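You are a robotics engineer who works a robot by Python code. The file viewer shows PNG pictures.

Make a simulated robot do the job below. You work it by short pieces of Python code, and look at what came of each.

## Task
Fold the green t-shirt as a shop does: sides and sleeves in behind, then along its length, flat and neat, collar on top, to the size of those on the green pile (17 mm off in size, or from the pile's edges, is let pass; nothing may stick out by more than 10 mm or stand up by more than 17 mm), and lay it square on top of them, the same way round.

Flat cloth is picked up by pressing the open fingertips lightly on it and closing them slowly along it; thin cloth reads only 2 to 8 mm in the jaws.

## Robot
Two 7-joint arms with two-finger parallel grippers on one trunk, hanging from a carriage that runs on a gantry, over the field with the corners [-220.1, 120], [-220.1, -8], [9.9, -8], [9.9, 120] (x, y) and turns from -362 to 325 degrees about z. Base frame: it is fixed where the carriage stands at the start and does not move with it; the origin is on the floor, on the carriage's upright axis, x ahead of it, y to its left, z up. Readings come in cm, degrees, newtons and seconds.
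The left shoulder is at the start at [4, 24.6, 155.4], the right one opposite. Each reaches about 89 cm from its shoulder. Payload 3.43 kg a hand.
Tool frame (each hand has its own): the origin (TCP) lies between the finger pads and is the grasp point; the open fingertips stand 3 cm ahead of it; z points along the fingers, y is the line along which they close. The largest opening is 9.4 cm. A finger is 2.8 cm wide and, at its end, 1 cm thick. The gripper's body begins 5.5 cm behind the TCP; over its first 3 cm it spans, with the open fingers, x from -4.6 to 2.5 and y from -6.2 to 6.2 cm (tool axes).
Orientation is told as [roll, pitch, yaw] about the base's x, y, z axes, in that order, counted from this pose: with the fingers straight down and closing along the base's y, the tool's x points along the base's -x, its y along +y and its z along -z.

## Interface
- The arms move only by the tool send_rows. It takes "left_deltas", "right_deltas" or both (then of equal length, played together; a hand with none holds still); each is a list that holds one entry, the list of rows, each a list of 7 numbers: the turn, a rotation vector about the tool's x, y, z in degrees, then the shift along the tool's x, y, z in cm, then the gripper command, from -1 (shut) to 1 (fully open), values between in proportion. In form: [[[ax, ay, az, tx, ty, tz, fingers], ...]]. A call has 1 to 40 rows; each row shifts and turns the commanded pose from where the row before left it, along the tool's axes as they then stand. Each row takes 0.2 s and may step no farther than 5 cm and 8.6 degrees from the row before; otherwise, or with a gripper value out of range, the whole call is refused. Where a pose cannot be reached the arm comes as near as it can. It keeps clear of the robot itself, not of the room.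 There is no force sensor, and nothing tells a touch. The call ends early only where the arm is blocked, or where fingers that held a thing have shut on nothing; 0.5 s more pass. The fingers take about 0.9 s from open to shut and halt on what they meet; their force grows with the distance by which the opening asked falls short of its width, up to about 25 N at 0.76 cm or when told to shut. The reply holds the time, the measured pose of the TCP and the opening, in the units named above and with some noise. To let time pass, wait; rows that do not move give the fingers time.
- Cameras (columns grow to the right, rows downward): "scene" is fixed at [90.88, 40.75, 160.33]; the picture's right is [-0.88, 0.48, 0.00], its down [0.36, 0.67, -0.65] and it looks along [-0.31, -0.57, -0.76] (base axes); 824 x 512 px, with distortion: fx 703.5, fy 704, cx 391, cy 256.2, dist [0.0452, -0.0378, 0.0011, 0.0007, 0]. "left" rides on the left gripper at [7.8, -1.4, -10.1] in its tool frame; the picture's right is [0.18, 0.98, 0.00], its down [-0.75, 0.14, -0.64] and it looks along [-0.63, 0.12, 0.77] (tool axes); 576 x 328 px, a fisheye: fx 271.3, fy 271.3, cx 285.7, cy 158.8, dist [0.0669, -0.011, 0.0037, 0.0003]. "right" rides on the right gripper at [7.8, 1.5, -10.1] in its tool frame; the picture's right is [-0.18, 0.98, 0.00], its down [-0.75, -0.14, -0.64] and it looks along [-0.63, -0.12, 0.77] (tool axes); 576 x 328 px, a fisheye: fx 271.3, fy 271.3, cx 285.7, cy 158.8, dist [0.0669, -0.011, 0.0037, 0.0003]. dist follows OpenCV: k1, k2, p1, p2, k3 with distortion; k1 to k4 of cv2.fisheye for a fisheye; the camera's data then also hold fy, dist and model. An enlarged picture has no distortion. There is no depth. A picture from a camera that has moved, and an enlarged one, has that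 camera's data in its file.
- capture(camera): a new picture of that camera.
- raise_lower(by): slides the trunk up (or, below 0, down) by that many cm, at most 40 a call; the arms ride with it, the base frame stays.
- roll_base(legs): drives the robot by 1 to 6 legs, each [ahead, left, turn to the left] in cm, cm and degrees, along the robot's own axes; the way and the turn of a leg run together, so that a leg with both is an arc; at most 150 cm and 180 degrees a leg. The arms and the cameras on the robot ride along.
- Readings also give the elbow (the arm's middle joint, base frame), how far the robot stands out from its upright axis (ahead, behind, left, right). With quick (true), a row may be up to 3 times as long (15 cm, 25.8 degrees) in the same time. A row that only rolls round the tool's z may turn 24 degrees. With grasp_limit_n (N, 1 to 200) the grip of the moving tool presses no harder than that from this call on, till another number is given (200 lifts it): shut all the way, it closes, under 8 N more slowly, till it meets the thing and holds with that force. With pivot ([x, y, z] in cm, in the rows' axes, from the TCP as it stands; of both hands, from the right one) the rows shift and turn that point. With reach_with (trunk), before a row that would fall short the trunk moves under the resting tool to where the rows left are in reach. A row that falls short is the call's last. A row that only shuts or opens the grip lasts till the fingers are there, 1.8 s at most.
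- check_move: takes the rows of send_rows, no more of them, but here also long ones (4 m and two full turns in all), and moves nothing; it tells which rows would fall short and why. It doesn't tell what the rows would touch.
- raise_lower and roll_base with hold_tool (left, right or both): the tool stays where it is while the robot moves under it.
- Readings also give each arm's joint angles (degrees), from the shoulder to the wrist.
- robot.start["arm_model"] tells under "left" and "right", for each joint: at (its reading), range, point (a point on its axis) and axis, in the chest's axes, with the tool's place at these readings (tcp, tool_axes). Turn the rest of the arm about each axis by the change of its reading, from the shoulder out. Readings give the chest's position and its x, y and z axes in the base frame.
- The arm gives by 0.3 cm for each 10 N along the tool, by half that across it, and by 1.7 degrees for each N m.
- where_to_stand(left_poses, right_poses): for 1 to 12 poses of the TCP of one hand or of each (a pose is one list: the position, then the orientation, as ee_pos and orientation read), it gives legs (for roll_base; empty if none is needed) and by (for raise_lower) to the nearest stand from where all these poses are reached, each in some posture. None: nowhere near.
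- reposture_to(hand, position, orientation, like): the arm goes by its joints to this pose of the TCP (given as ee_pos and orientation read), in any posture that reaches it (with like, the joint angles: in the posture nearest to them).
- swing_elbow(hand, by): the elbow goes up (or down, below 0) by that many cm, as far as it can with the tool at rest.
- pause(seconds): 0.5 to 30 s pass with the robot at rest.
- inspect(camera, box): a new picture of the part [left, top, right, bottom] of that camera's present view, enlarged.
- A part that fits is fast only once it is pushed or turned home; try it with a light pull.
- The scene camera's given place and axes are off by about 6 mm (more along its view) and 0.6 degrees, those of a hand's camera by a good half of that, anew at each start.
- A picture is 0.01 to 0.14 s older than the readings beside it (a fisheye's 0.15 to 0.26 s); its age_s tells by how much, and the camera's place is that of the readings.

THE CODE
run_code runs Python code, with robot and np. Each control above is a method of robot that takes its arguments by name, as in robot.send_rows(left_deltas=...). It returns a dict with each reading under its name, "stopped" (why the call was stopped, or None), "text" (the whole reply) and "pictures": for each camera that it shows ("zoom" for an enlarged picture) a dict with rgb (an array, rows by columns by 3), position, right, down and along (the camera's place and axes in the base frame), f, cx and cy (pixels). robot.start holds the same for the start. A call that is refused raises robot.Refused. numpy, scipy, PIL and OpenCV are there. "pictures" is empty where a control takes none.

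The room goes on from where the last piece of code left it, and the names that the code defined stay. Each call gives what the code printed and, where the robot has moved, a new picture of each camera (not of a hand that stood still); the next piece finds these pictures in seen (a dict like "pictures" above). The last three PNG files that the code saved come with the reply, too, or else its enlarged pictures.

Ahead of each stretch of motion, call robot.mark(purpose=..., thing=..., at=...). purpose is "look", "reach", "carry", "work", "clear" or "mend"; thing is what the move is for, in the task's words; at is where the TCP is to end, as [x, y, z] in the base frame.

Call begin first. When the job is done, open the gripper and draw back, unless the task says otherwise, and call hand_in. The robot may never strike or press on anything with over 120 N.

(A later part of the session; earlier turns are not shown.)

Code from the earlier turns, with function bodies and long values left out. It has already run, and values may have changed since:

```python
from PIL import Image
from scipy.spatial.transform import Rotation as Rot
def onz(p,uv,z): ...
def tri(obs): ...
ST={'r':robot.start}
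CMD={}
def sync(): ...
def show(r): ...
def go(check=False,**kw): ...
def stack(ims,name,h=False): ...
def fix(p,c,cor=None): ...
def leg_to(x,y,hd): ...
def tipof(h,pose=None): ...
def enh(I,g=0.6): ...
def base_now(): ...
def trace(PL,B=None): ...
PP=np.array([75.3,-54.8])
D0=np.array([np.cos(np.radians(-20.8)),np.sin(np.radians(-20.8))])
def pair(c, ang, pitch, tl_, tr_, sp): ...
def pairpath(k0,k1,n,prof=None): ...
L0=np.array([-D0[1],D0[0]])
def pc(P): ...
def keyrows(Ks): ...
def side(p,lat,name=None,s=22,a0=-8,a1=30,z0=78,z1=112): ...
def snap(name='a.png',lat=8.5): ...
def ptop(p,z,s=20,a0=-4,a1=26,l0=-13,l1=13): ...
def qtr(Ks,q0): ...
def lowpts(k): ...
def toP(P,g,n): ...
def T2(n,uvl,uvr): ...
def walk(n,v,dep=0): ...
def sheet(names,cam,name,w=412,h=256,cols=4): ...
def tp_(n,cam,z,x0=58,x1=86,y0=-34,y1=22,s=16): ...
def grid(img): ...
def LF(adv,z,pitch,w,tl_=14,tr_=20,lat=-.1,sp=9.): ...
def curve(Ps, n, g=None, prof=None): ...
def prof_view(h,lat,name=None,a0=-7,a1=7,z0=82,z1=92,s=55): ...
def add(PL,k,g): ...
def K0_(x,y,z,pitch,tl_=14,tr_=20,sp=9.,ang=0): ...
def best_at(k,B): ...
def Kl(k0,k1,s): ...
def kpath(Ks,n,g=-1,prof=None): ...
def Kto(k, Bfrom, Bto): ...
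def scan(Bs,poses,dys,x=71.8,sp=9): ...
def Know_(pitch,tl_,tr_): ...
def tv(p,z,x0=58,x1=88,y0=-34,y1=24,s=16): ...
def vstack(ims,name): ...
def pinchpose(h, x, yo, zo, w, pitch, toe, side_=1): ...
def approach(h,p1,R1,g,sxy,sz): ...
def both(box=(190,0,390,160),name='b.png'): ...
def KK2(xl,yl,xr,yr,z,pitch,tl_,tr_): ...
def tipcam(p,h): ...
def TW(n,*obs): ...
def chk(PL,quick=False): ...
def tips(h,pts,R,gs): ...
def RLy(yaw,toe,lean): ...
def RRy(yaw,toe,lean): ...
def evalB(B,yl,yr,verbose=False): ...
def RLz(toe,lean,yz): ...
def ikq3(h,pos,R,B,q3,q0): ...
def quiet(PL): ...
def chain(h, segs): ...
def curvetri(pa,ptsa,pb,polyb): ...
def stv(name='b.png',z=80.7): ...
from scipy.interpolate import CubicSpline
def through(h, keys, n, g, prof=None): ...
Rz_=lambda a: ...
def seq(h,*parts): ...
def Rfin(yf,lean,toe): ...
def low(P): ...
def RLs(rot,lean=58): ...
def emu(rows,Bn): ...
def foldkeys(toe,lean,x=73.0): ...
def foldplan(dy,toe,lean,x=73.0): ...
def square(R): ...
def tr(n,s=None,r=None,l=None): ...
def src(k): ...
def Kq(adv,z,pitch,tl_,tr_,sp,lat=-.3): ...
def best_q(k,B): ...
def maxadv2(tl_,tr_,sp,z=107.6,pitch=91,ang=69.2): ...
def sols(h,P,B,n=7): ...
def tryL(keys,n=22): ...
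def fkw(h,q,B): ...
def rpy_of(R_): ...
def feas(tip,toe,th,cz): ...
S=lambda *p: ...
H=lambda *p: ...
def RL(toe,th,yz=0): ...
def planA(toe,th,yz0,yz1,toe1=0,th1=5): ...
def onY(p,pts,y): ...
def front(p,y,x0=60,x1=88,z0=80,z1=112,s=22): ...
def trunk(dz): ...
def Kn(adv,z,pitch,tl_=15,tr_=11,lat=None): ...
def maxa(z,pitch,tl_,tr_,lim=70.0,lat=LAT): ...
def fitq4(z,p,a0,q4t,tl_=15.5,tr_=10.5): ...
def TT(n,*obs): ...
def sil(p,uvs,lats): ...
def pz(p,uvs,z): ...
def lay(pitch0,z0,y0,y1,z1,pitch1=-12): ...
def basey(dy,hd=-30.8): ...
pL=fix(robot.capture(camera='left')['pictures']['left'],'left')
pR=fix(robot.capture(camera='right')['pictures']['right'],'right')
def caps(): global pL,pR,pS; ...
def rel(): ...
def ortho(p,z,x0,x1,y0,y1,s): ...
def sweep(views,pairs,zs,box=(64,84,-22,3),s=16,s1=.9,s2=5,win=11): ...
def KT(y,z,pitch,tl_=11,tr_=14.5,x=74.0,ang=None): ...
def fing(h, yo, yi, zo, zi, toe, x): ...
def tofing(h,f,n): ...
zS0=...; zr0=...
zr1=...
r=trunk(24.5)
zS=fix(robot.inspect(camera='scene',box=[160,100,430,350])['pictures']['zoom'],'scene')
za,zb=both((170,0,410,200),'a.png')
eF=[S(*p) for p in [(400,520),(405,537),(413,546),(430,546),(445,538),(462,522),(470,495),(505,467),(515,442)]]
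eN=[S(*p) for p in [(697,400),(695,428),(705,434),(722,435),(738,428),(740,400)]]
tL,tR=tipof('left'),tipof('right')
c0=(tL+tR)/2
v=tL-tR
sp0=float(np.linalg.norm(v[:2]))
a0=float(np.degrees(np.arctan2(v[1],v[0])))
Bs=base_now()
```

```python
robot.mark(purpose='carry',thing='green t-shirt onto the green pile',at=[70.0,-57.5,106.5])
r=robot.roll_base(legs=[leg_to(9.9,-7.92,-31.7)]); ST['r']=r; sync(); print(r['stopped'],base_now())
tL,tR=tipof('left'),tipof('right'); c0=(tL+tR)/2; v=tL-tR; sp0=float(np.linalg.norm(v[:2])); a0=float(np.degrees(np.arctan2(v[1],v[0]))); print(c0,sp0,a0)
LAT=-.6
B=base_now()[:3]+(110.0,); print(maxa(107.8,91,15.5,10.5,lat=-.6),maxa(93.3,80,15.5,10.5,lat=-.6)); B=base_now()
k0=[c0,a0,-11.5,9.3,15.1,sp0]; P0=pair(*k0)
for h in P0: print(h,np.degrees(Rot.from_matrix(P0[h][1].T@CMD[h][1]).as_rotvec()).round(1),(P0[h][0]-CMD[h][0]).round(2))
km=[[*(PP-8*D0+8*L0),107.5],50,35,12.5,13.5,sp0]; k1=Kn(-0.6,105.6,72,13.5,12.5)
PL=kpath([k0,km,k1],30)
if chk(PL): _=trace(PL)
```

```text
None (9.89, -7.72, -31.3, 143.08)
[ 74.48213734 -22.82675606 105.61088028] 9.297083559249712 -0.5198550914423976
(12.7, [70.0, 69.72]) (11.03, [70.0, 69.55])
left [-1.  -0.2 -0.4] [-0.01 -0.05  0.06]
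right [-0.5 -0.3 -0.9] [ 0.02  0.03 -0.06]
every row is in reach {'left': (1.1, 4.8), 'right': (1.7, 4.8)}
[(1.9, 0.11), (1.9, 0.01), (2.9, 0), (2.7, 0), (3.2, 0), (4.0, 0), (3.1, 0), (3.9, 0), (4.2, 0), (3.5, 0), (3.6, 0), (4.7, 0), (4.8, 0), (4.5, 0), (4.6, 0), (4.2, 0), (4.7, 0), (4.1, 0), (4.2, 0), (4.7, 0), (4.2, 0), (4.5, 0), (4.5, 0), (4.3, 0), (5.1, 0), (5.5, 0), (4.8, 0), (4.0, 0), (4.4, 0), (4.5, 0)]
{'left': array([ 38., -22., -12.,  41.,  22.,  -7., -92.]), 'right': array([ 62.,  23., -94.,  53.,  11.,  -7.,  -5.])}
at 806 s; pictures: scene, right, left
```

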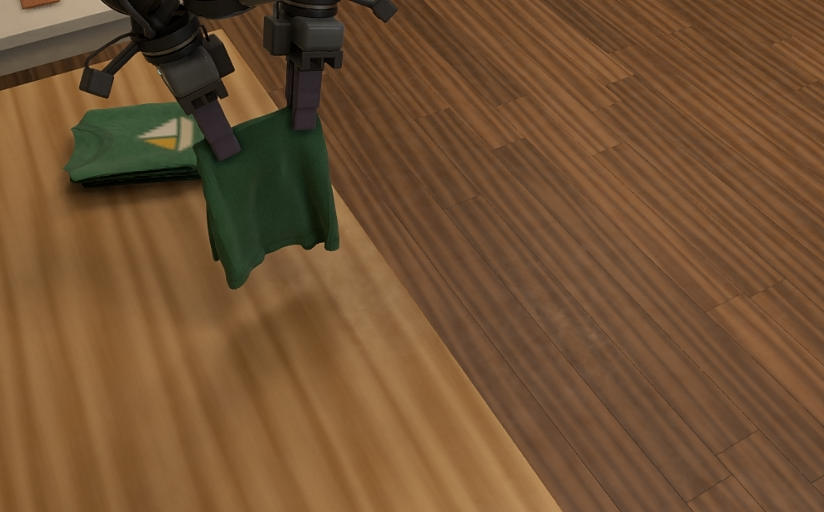

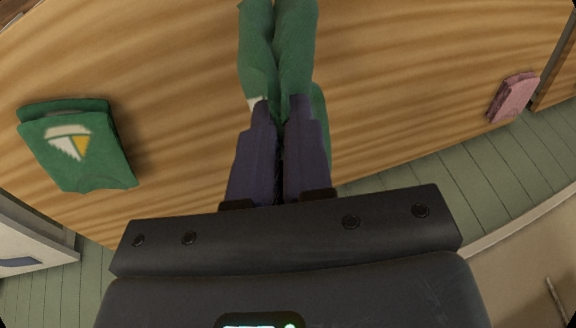

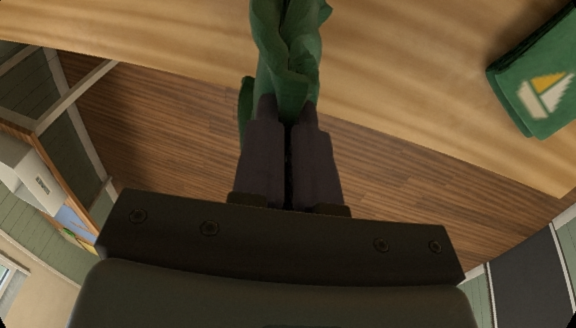

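```python
sp0=9.38
km=[[*(PP-8*D0+8*L0),107.5],50,35,12.5,13.5,sp0]; k1=Kn(-0.6,105.6,72,13.5,12.5)
PL=kpath([k0,km,k1],30)
robot.mark(purpose='carry',thing='green t-shirt onto the green pile',at=[float(v) for v in PL['right'][-1][0].round(1)])
if chk(PL):
    r=go(**PL)
    if not r['stopped']:
        r=robot.raise_lower(by=float(110.0-base_now()[3]),hold_tool='both'); show(r); print(r['text'][:200]); sync()
        print([pc(tipof(h))[0].tolist() for h in ('left','right')])
        snap()
```

```text
every row is in reach {'left': (1.1, 4.8), 'right': (1.7, 4.8)}
t 814.3 stopped None chest [9.9, -7.68, 143.13] base [9.61, -7.79, -31.3]
  left [73.84, -49.05, 106.51] [72.3, -4.4, -123.7] w 0.75 q [42.0, -11.5, -42.7, 39.7, 26.5, -18.7, -61.3]
  right [70.02, -59.06, 106.49] [-72.3, -3.9, 81.4] w 0.78 q [62.1, 23.0, -93.5, 52.5, 10.6, -6.8, -5.8]
  err left [-0.01  0.07  0.01]
  err right [-0.01  0.09 -0.02]
t 820.2 stopped None chest [9.9, -7.68, 110.01] base [9.61, -7.79, -31.3]
  left [73.83, -49.05, 106.59] [72.3, -4.3, -123.7] w 0.75 q [57.5, -9.3, -35.8, 71.8, 27.0, -60.0, -77.3]
  right [70.03, -59.07, 106.57] [-72.3, -3.9, 81.3] w 0.78 q [90.8, 35.4, -82.3, 78.1, -26.4, -18.3, 8.9]
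time: 820.2
left_ee_pos: [73.83, -49.05, 106.59]
left_orientation: [72.3, -4.3, -123.7]
left_grip_width: 0.75
left_joint angles: [57.5, -9.3, -35.8, 71.8, 27.0, -60.0, -77.3]
left_elbow: [47.4, -10.2,
[[-0.6, 4.1, 105.7], [-0.6, -5.2, 105.7]]
at 820 s; pictures: scene, right, left, a.png, b.png
```

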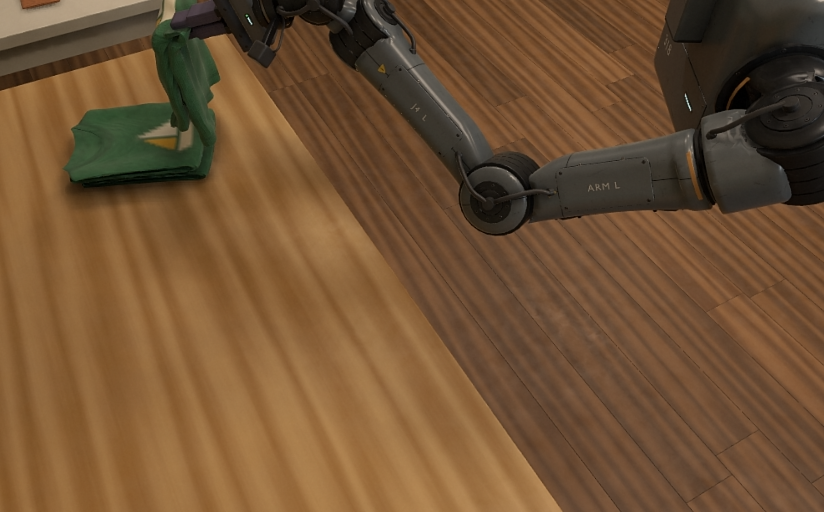

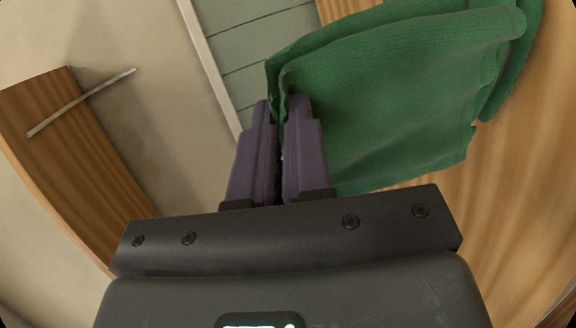

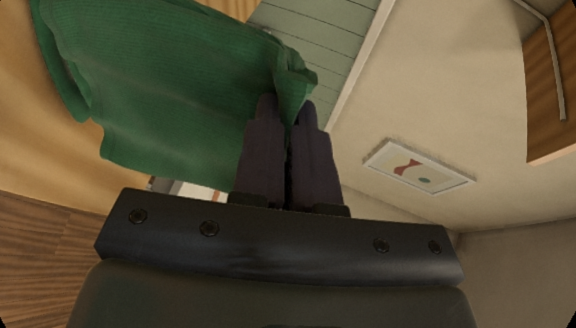

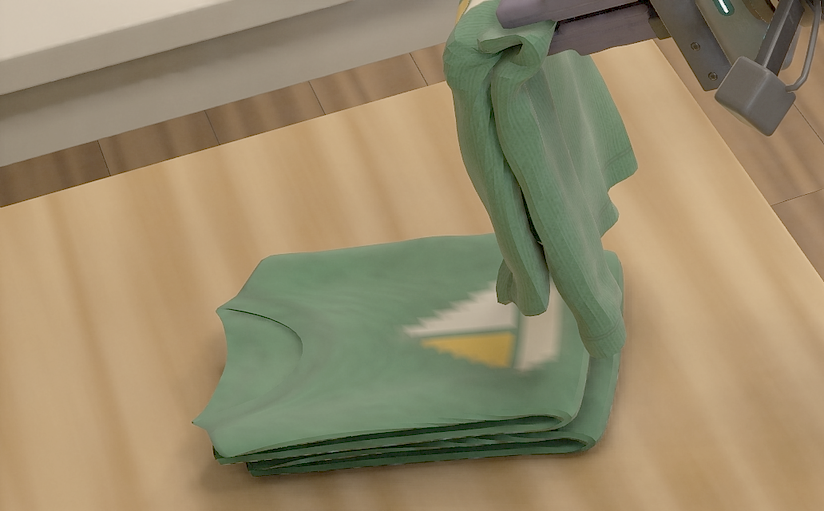

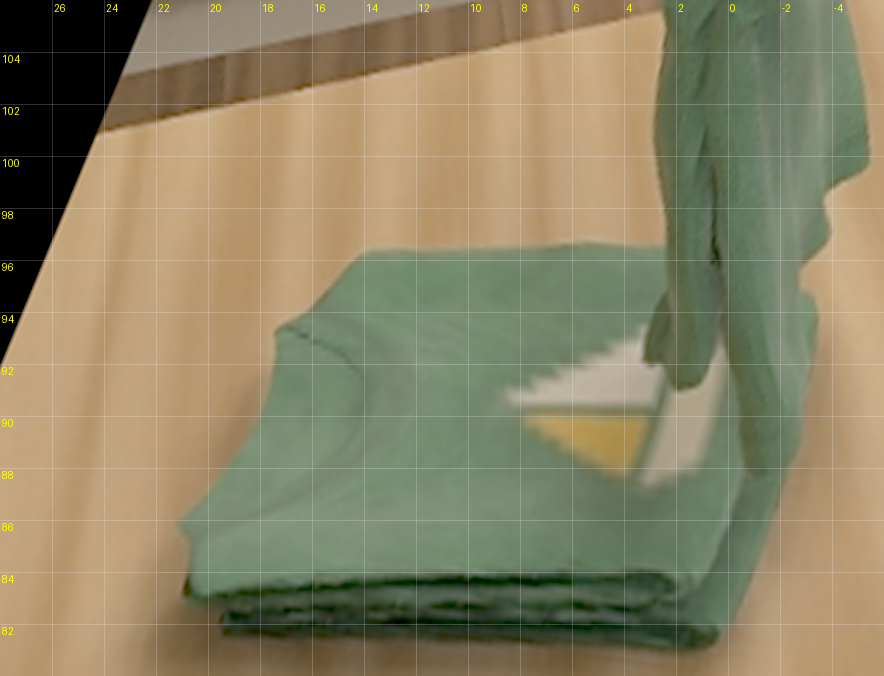

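```python
B=base_now(); q0={h:ST['r'][h+'_joint angles'] for h in ('left','right')}; LF_=-.6
FKk=[(maxa(z,p,15,11,lim,LF_)[0],z,p) for z,p,lim in ((91.7,76,69.5),(104.3,89.5,69.85),(107.8,91,69.85),(93.3,80,69.85))]; print(FKk)
tL,tR=tipof('left'),tipof('right'); a_now=pc((tL+tR)/2)[0]; print(a_now)
wp2=np.array([[a_now[0],a_now[2],72.3],[-0.2,103.6,72],[-0.1,101.1,72],[2.0,97.5,72],[6.3,94,74],list(FKk[0])])
t2=np.array([0,2,3.4,5.2,7,10]); cs=CubicSpline(t2,wp2,bc_type='natural'); KLp=cs(np.arange(11)); print(KLp.round(1).T)
ss=np.linspace(0,1,11); KLk=[Kn(*k,13.5+1.5*min(1,2*s),12.5-1.5*min(1,2*s),lat=LF_) for k,s in zip(KLp,ss)]
KN=[Kn(*k,15.5,10.5,lat=LF_) for k in FKk[1:]]
Q=qtr(KLk+KN,q0); print(Q.round(0)); print(np.diff(Q[-4:],axis=0))
print(ST['r']['left_elbow'],ST['r']['right_elbow'])
print(chk(keyrows(KLk[1:])))
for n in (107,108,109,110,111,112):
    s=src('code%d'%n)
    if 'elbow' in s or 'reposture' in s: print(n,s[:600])
```

```text
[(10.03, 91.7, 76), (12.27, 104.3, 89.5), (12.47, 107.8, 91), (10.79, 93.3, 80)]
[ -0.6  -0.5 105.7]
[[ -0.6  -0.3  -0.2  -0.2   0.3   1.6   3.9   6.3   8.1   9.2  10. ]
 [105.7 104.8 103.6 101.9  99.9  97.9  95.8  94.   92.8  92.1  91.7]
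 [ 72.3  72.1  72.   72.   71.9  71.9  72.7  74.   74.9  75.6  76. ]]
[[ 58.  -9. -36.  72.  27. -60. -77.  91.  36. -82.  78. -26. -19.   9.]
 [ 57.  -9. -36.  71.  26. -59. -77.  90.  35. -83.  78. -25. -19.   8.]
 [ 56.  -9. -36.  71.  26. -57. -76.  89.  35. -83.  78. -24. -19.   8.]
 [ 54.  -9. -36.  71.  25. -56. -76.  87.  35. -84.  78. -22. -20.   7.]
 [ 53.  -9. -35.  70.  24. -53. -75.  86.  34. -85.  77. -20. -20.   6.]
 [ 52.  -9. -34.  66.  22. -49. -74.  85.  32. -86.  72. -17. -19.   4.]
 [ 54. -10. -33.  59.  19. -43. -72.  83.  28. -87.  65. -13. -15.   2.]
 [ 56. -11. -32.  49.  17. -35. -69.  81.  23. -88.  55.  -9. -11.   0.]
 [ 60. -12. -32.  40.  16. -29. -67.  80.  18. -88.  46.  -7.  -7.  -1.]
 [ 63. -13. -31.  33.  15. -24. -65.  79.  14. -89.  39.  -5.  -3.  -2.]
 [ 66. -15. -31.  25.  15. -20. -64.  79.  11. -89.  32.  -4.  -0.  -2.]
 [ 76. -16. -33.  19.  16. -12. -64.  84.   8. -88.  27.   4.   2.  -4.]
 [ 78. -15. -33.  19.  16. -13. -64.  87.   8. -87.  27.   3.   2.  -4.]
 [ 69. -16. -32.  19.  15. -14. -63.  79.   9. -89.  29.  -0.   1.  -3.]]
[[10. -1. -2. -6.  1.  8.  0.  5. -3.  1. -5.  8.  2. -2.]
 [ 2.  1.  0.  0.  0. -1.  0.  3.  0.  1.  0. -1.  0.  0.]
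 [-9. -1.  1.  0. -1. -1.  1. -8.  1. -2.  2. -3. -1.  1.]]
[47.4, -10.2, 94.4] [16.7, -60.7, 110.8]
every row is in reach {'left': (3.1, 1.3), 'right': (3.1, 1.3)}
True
at 820 s; pictures: scene
```

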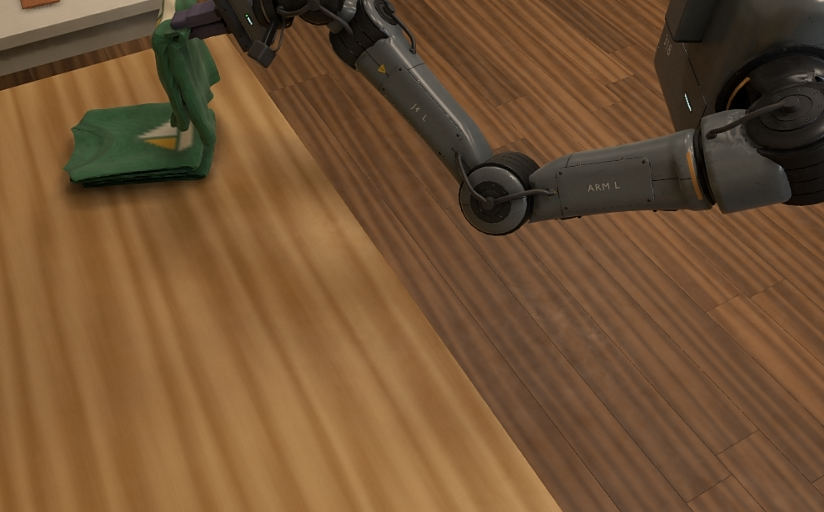

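```python
PL=keyrows(KLk[1:])
robot.mark(purpose='carry',thing='green t-shirt onto the green pile',at=[float(v) for v in PL['right'][-1][0].round(1)])
r=go(**PL); snap()
caps(); stack([side(pR,-7.8,s=28,a0=-6,a1=16,z0=79,z1=95),side(pL,7.8,s=28,a0=-6,a1=16,z0=79,z1=95)],'c.png',True)
```

```text
t 823.6 stopped None chest [9.9, -7.69, 110.01] base [9.61, -7.79, -31.3]
  left [83.92, -52.88, 92.44] [76.6, -3.6, -125.3] w 0.75 q [66.6, -14.9, -31.3, 23.4, 14.7, -19.4, -63.2]
  right [79.95, -62.86, 92.37] [-76.1, -2.6, 79.8] w 0.78 q [78.7, 10.4, -87.1, 31.6, -5.0, -0.3, -4.0]
  err left [ 0.14 -0.07  0.04]
  err right [ 0.03 -0.03 -0.04]
at 824 s; pictures: scene, right, left, a.png, b.png, c.png
```

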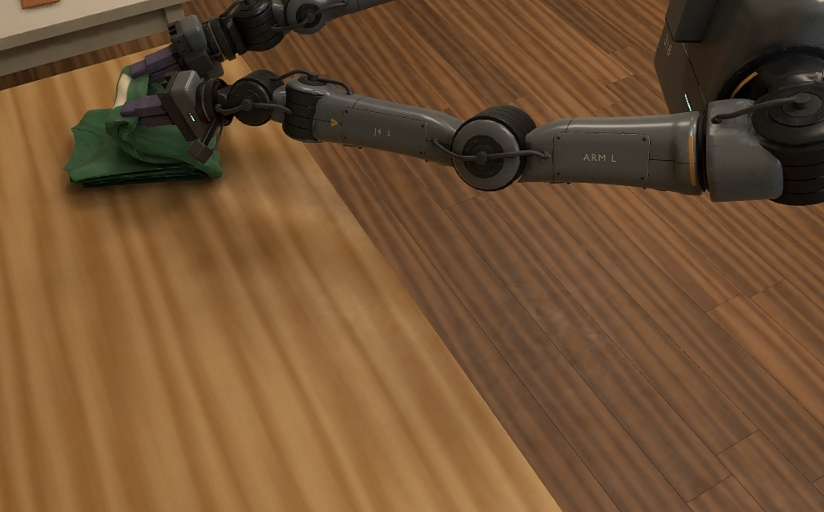

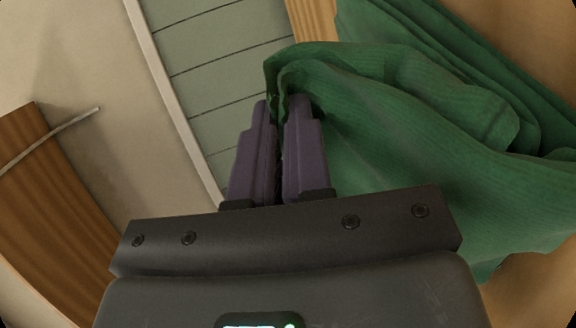

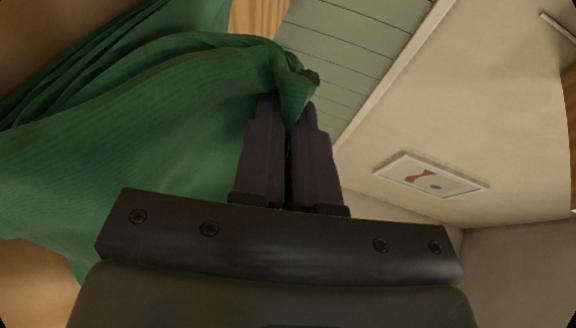

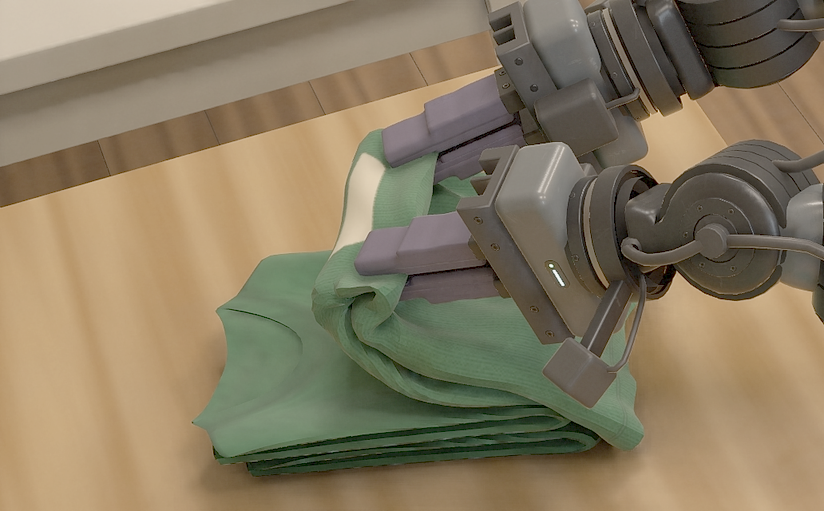

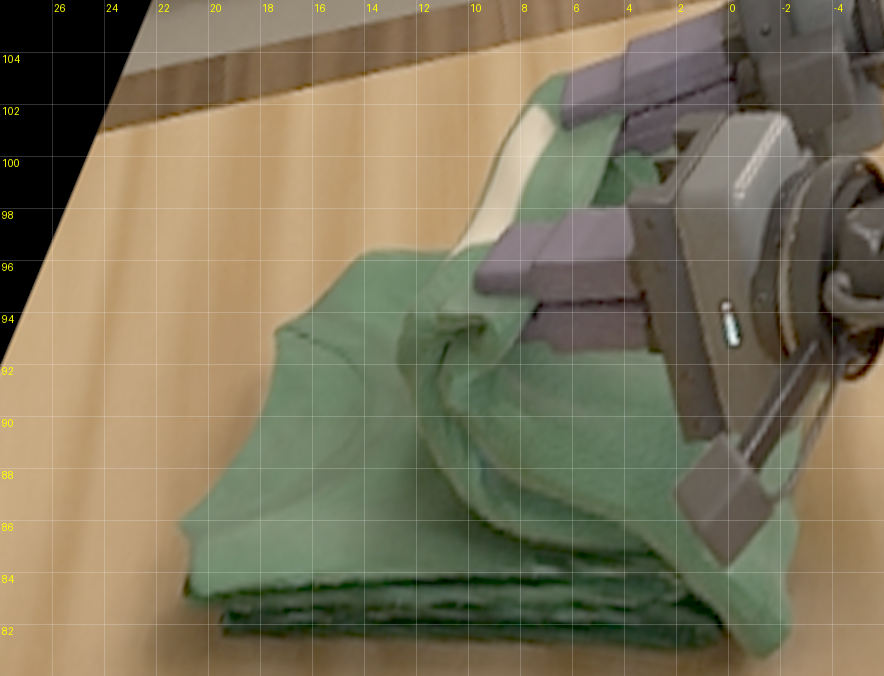

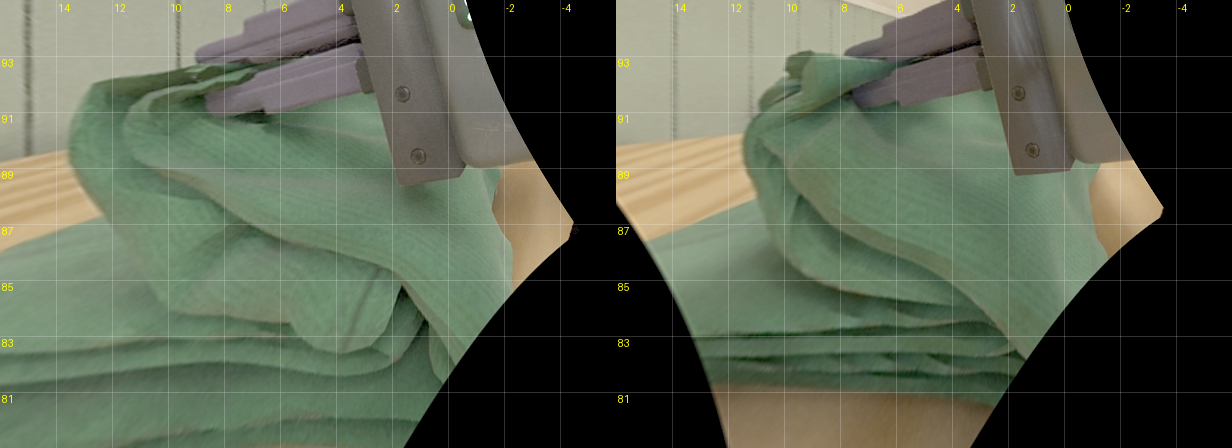

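```python
B=base_now(); q0={h:ST['r'][h+'_joint angles'] for h in ('left','right')}
FK2=[(fitq4(z,p,a+.25,q),z,p) for (a,z,p),q in zip(FKk[1:],(20,20,20))]; print(FK2)
KN=[KLk[-1]]+[Kn(*k,15.5,10.5,lat=LF_) for k in FK2]
Q=qtr(KN,q0); print(Q.round(0)); print(np.diff(Q,axis=0).round(0))
PLf=keyrows(KN[1:]); ok=chk(PLf,quick=True) and np.abs(np.diff(Q,axis=0)).max()<13
if ok:
    robot.mark(purpose='carry',thing='green t-shirt onto the green pile',at=[float(v) for v in PLf['right'][-1][0].round(1)])
    r=go(**PLf,quick=True); snap()
```

```text
[(np.float64(12.22), 104.3, 89.5), (np.float64(12.45), 107.8, 91), (np.float64(10.77), 93.3, 80)]
[[ 66. -15. -31.  25.  15. -20. -63.  79.  11. -87.  32.  -5.  -0.  -4.]
 [ 75. -15. -33.  20.  16. -12. -64.  84.   8. -85.  28.   3.   2.  -6.]
 [ 78. -15. -33.  20.  16. -13. -64.  86.   8. -85.  27.   2.   2.  -6.]
 [ 68. -15. -32.  20.  15. -15. -63.  78.   9. -87.  29.  -1.   1.  -5.]]
[[  9.   0.  -2.  -5.   1.   8.  -1.   5.  -3.   2.  -4.   8.   2.  -2.]
 [  3.   0.   0.   0.   0.  -1.   0.   2.   0.   0.  -1.  -1.   0.   0.]
 [-10.   0.   1.   0.  -1.  -2.   1.  -8.   1.  -2.   2.  -3.  -1.   1.]]
every row is in reach {'left': (14.0, 13.5), 'right': (14.0, 13.5)}
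t 825.0 stopped None chest [9.92, -7.68, 109.99] base [9.62, -7.8, -31.3]
  left [84.6, -53.04, 93.84] [80.7, -2.6, -125.9] w 0.75 q [69.1, -15.5, -32.9, 18.6, 15.5, -13.9, -61.7]
  right [80.61, -63.08, 93.73] [-80.2, -1.7, 79.4] w 0.75 q [78.9, 8.7, -89.3, 28.7, 0.3, 0.8, -2.8]
  err left [0.16 0.   0.04]
  err right [ 0.03 -0.03 -0.08]
at 825 s; pictures: scene, right, left, a.png, b.png
```

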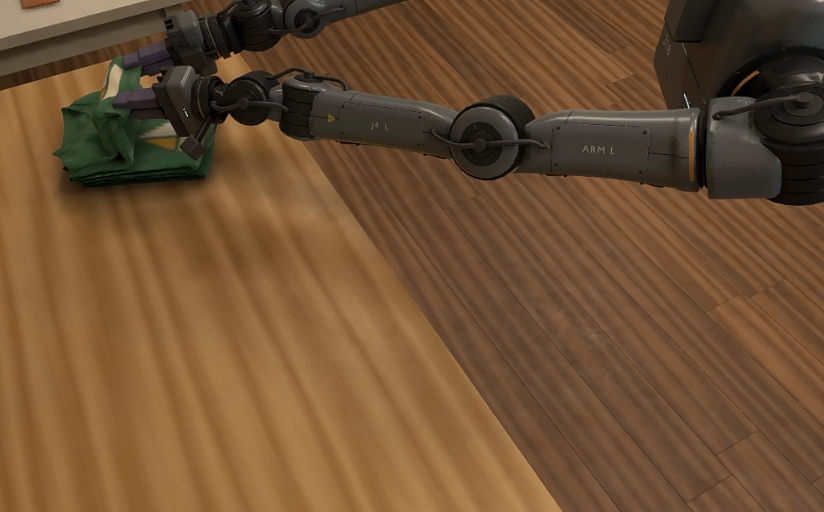

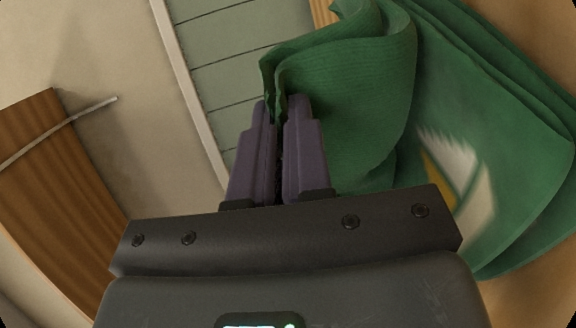

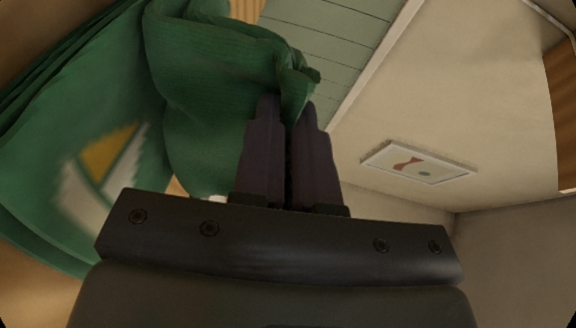

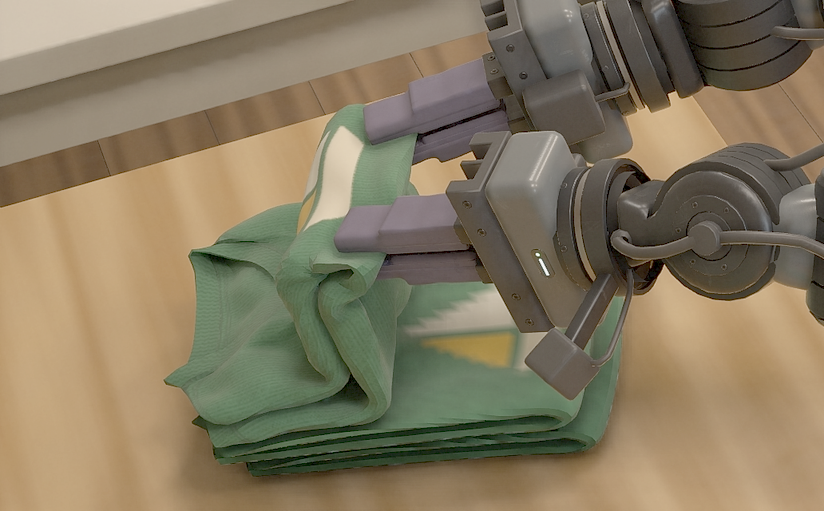

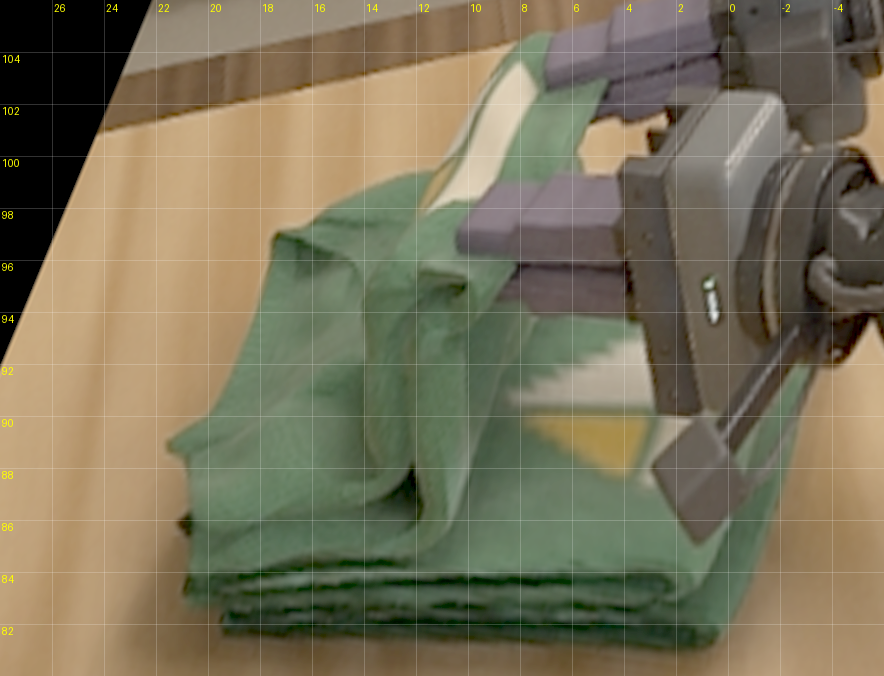

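```python
zs3=fix(robot.inspect(camera='scene',box=[35,75,165,200])['pictures']['zoom'],'scene'); enh(Image.fromarray(zs3['rgb']),0.4).resize((1236,767),Image.BICUBIC).save('c.png')
zr2=fix(robot.inspect(camera='right',box=[290,0,450,140])['pictures']['zoom'],'right'); zl=fix(robot.inspect(camera='left',box=[100,0,280,150])['pictures']['zoom'],'left')
enh(Image.fromarray(np.hstack([zr2['rgb'],zl['rgb']])),.42).resize((1728,864),Image.BICUBIC).save('b.png')
stack([ptop(zs3,84.4,s=24,a0=8),ptop(zs3,86.2,s=24,a0=8)],'a.png',True)
```

```text
at 825 s; pictures: c.png, b.png, a.png
```

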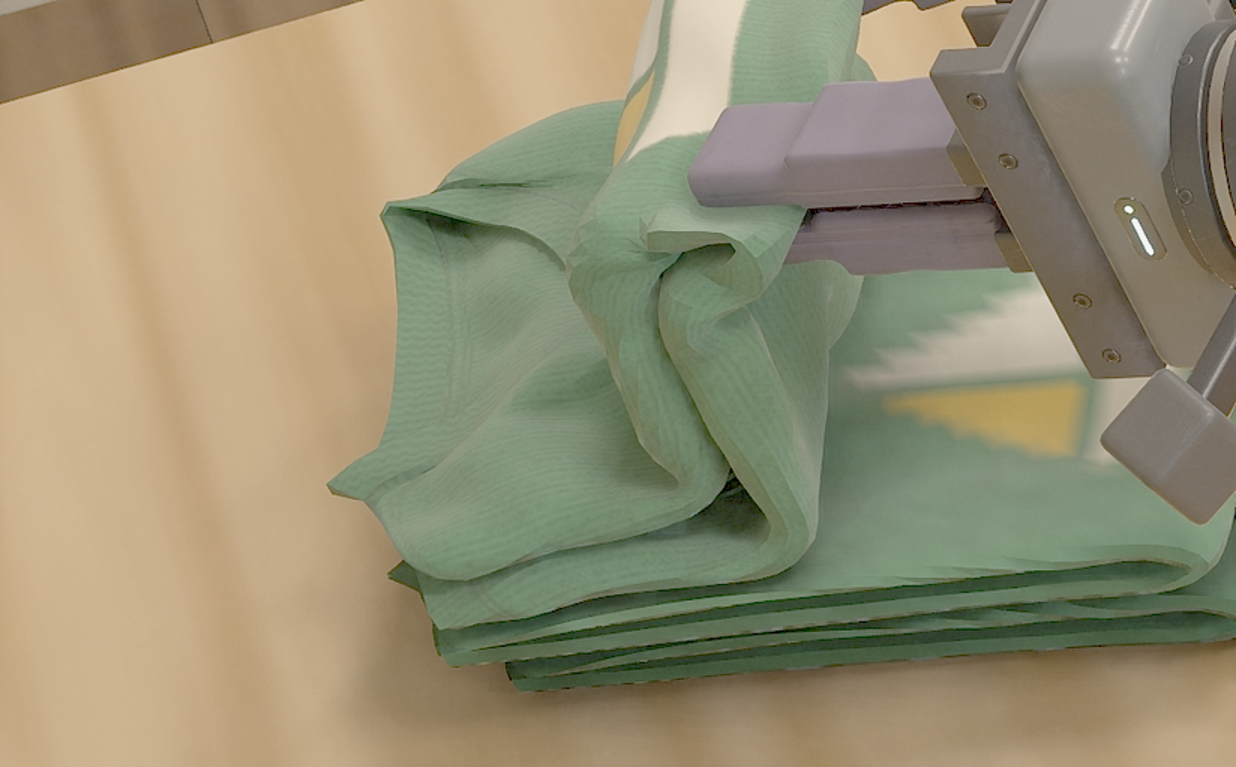

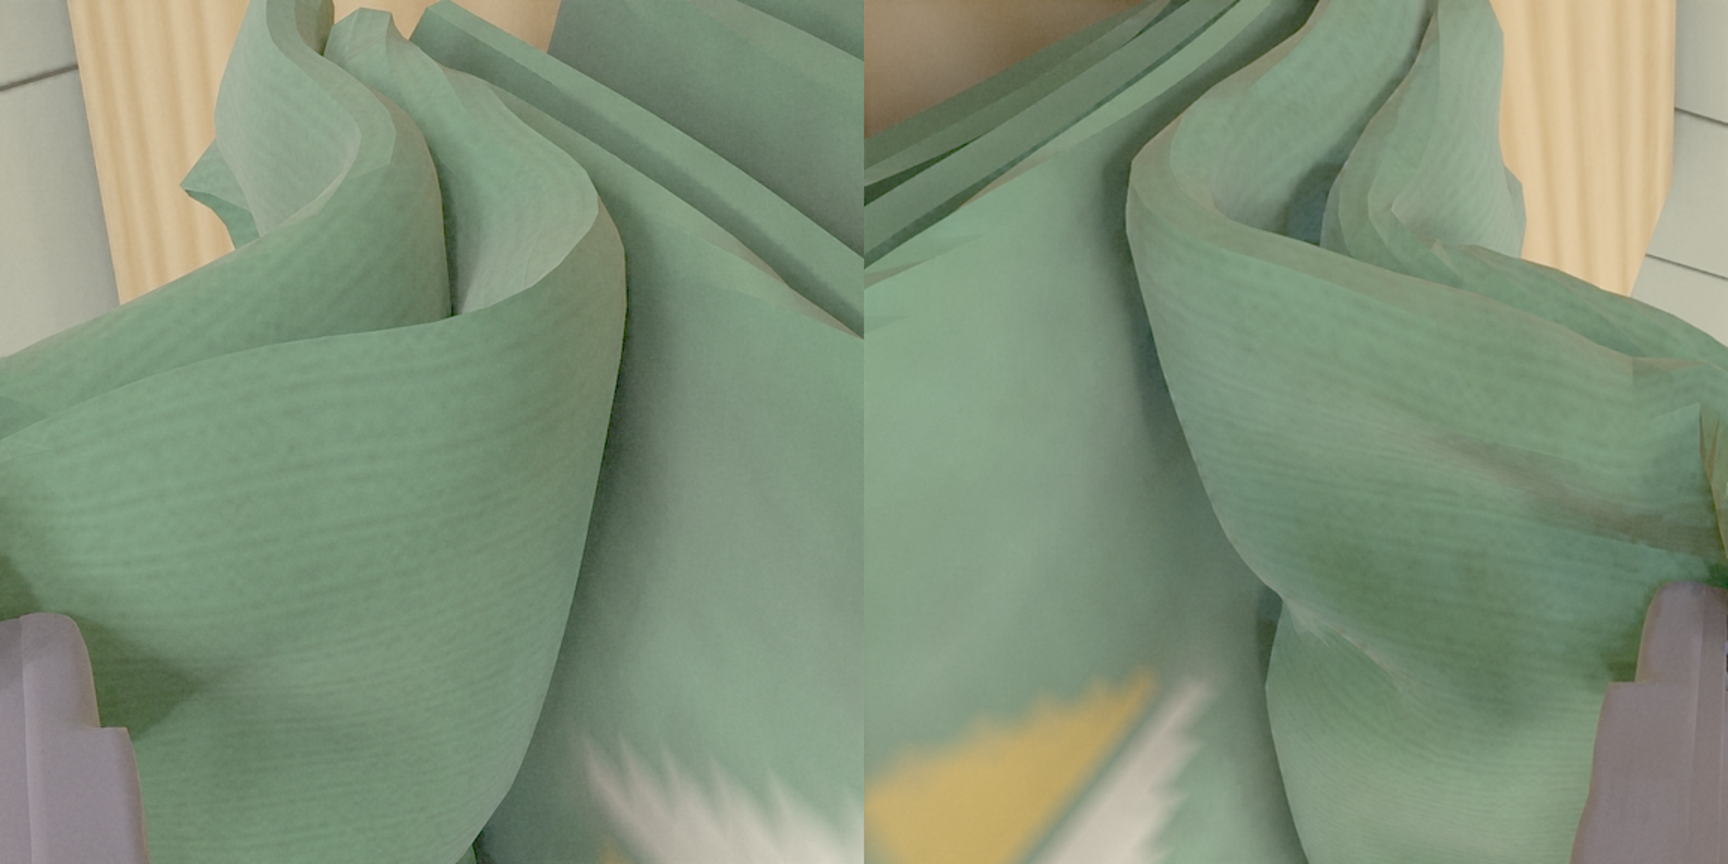

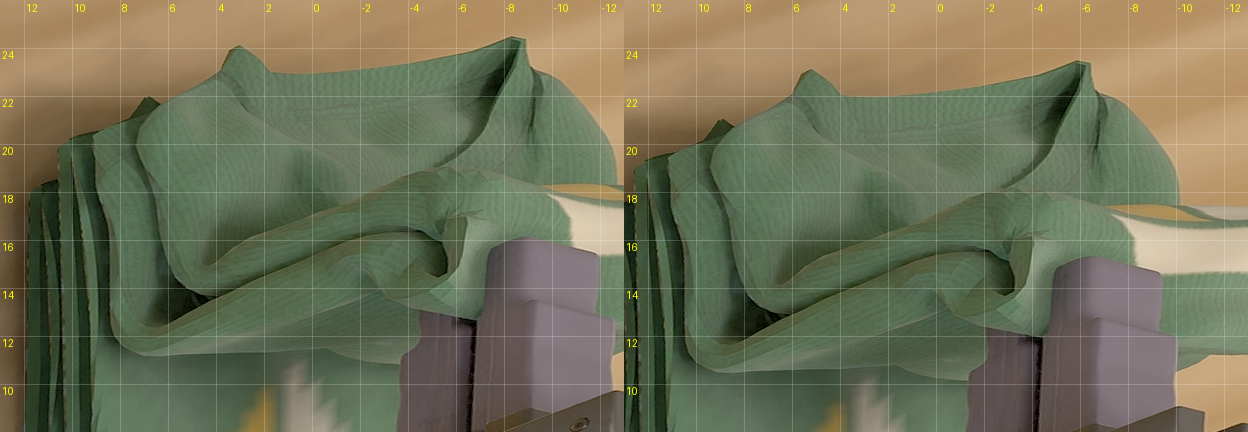

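```python
Ka=KN[-1]; Kb=Kn(4.9,87.4,69,12,14,lat=-.75)
PL=pairpath(Ka,Kb,11); print(lowpts(Kb),lowpts(Kn(3.2,85.8,66,11,14.5,lat=-.75)))
robot.mark(purpose='carry',thing='green t-shirt onto the green pile',at=[float(v) for v in PL['right'][-1][0].round(1)])
if chk(PL):
    r=go(**PL); snap()
    zs3=fix(robot.inspect(camera='scene',box=[30,70,250,210])['pictures']['zoom'],'scene'); ptop(zs3,86.2,s=24).save('c.png')
```

```text
[[-4.6, 8.1, 84.4], [-4.5, -9.9, 84.4]] [[-6.5, 8.0, 83.3], [-6.3, -10.0, 83.2]]
every row is in reach {'left': (0.9, 1.3), 'right': (0.9, 1.3)}
t 828.1 stopped None chest [9.9, -7.68, 109.88] base [9.61, -7.8, -31.3]
  left [79.1, -51.36, 88.43] [69.7, -4.2, -121.8] w 0.75 q [54.1, -13.5, -32.3, 44.0, 21.9, -34.4, -69.9]
  right [75.18, -61.36, 88.32] [-69.7, -4.9, 82.0] w 0.75 q [77.3, 22.5, -88.8, 52.4, -9.7, -6.2, 0.1]
  err left [ 0.16 -0.06 -0.02]
  err right [ 0.03 -0.02 -0.12]
at 830 s; pictures: scene, right, left, a.png, b.png, c.png
```

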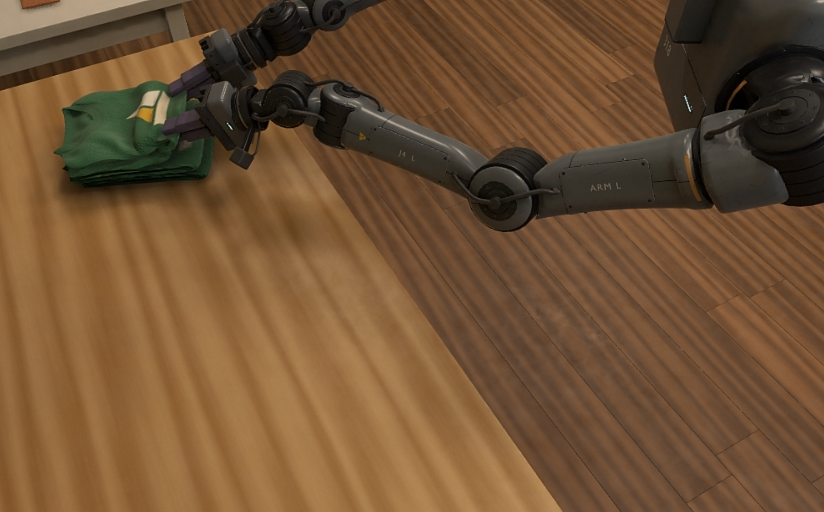

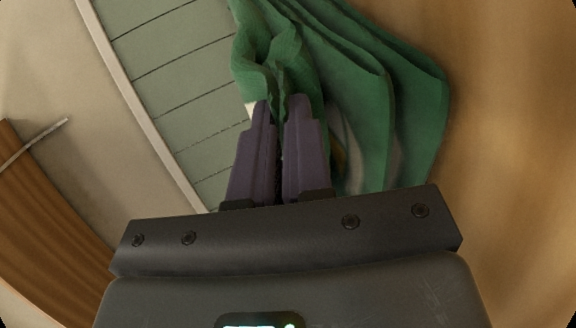

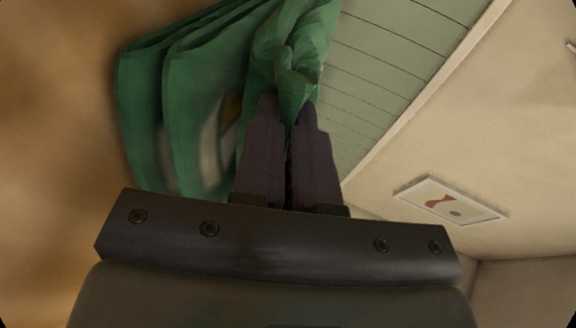

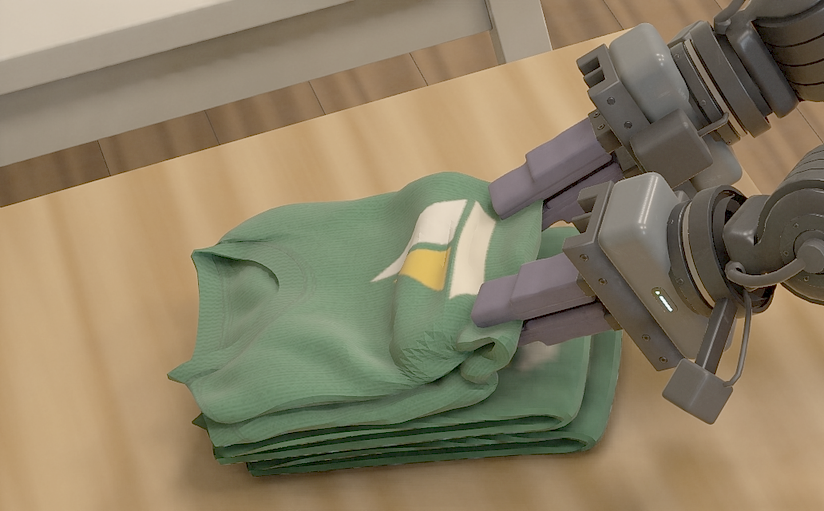

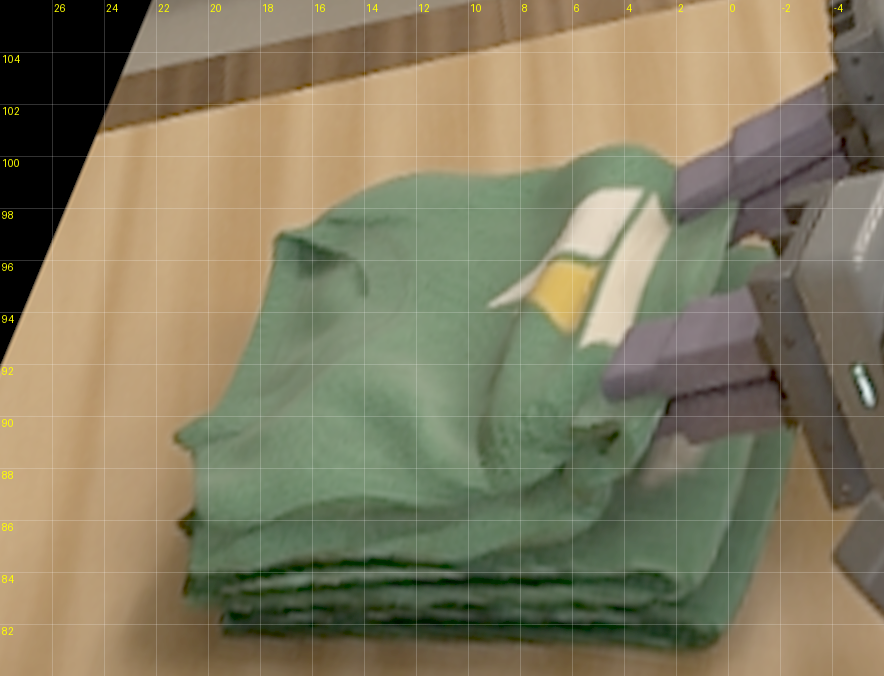

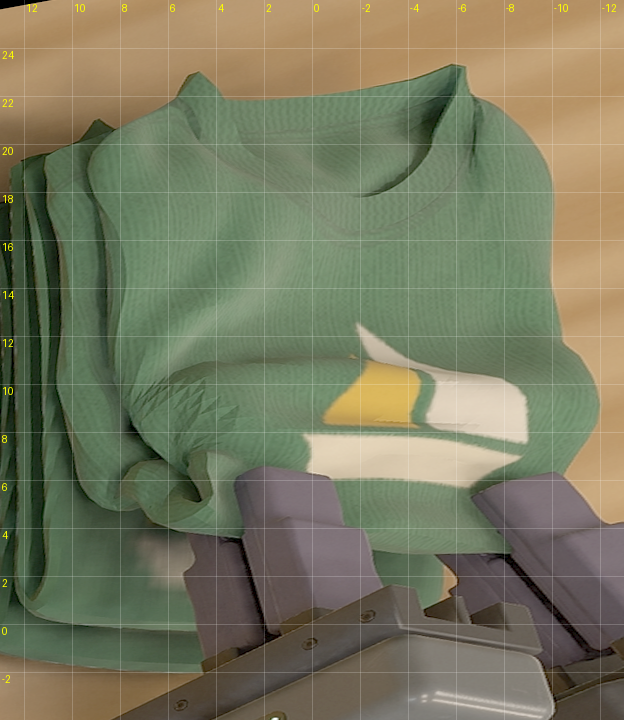

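```python
import inspect as I_
print(Kb)
caps()
zs3=fix(robot.inspect(camera='scene',box=[45,80,220,190])['pictures']['zoom'],'scene'); enh(Image.fromarray(zs3['rgb']),0.42).resize((1648,1022),Image.BICUBIC).save('c.png')
enh(Image.fromarray(np.vstack([pL['rgb'],pR['rgb']])),.5).resize((1152,1312),Image.BICUBIC).save('a.png')
ptop(zs3,86.2,s=30).save('b.png')
```

```text
[[np.float64(79.61431559253437), np.float64(-57.241143373096875), 87.4], 69.2, 69, 12, 14, 9.38]
at 830 s; pictures: c.png, a.png, b.png
```

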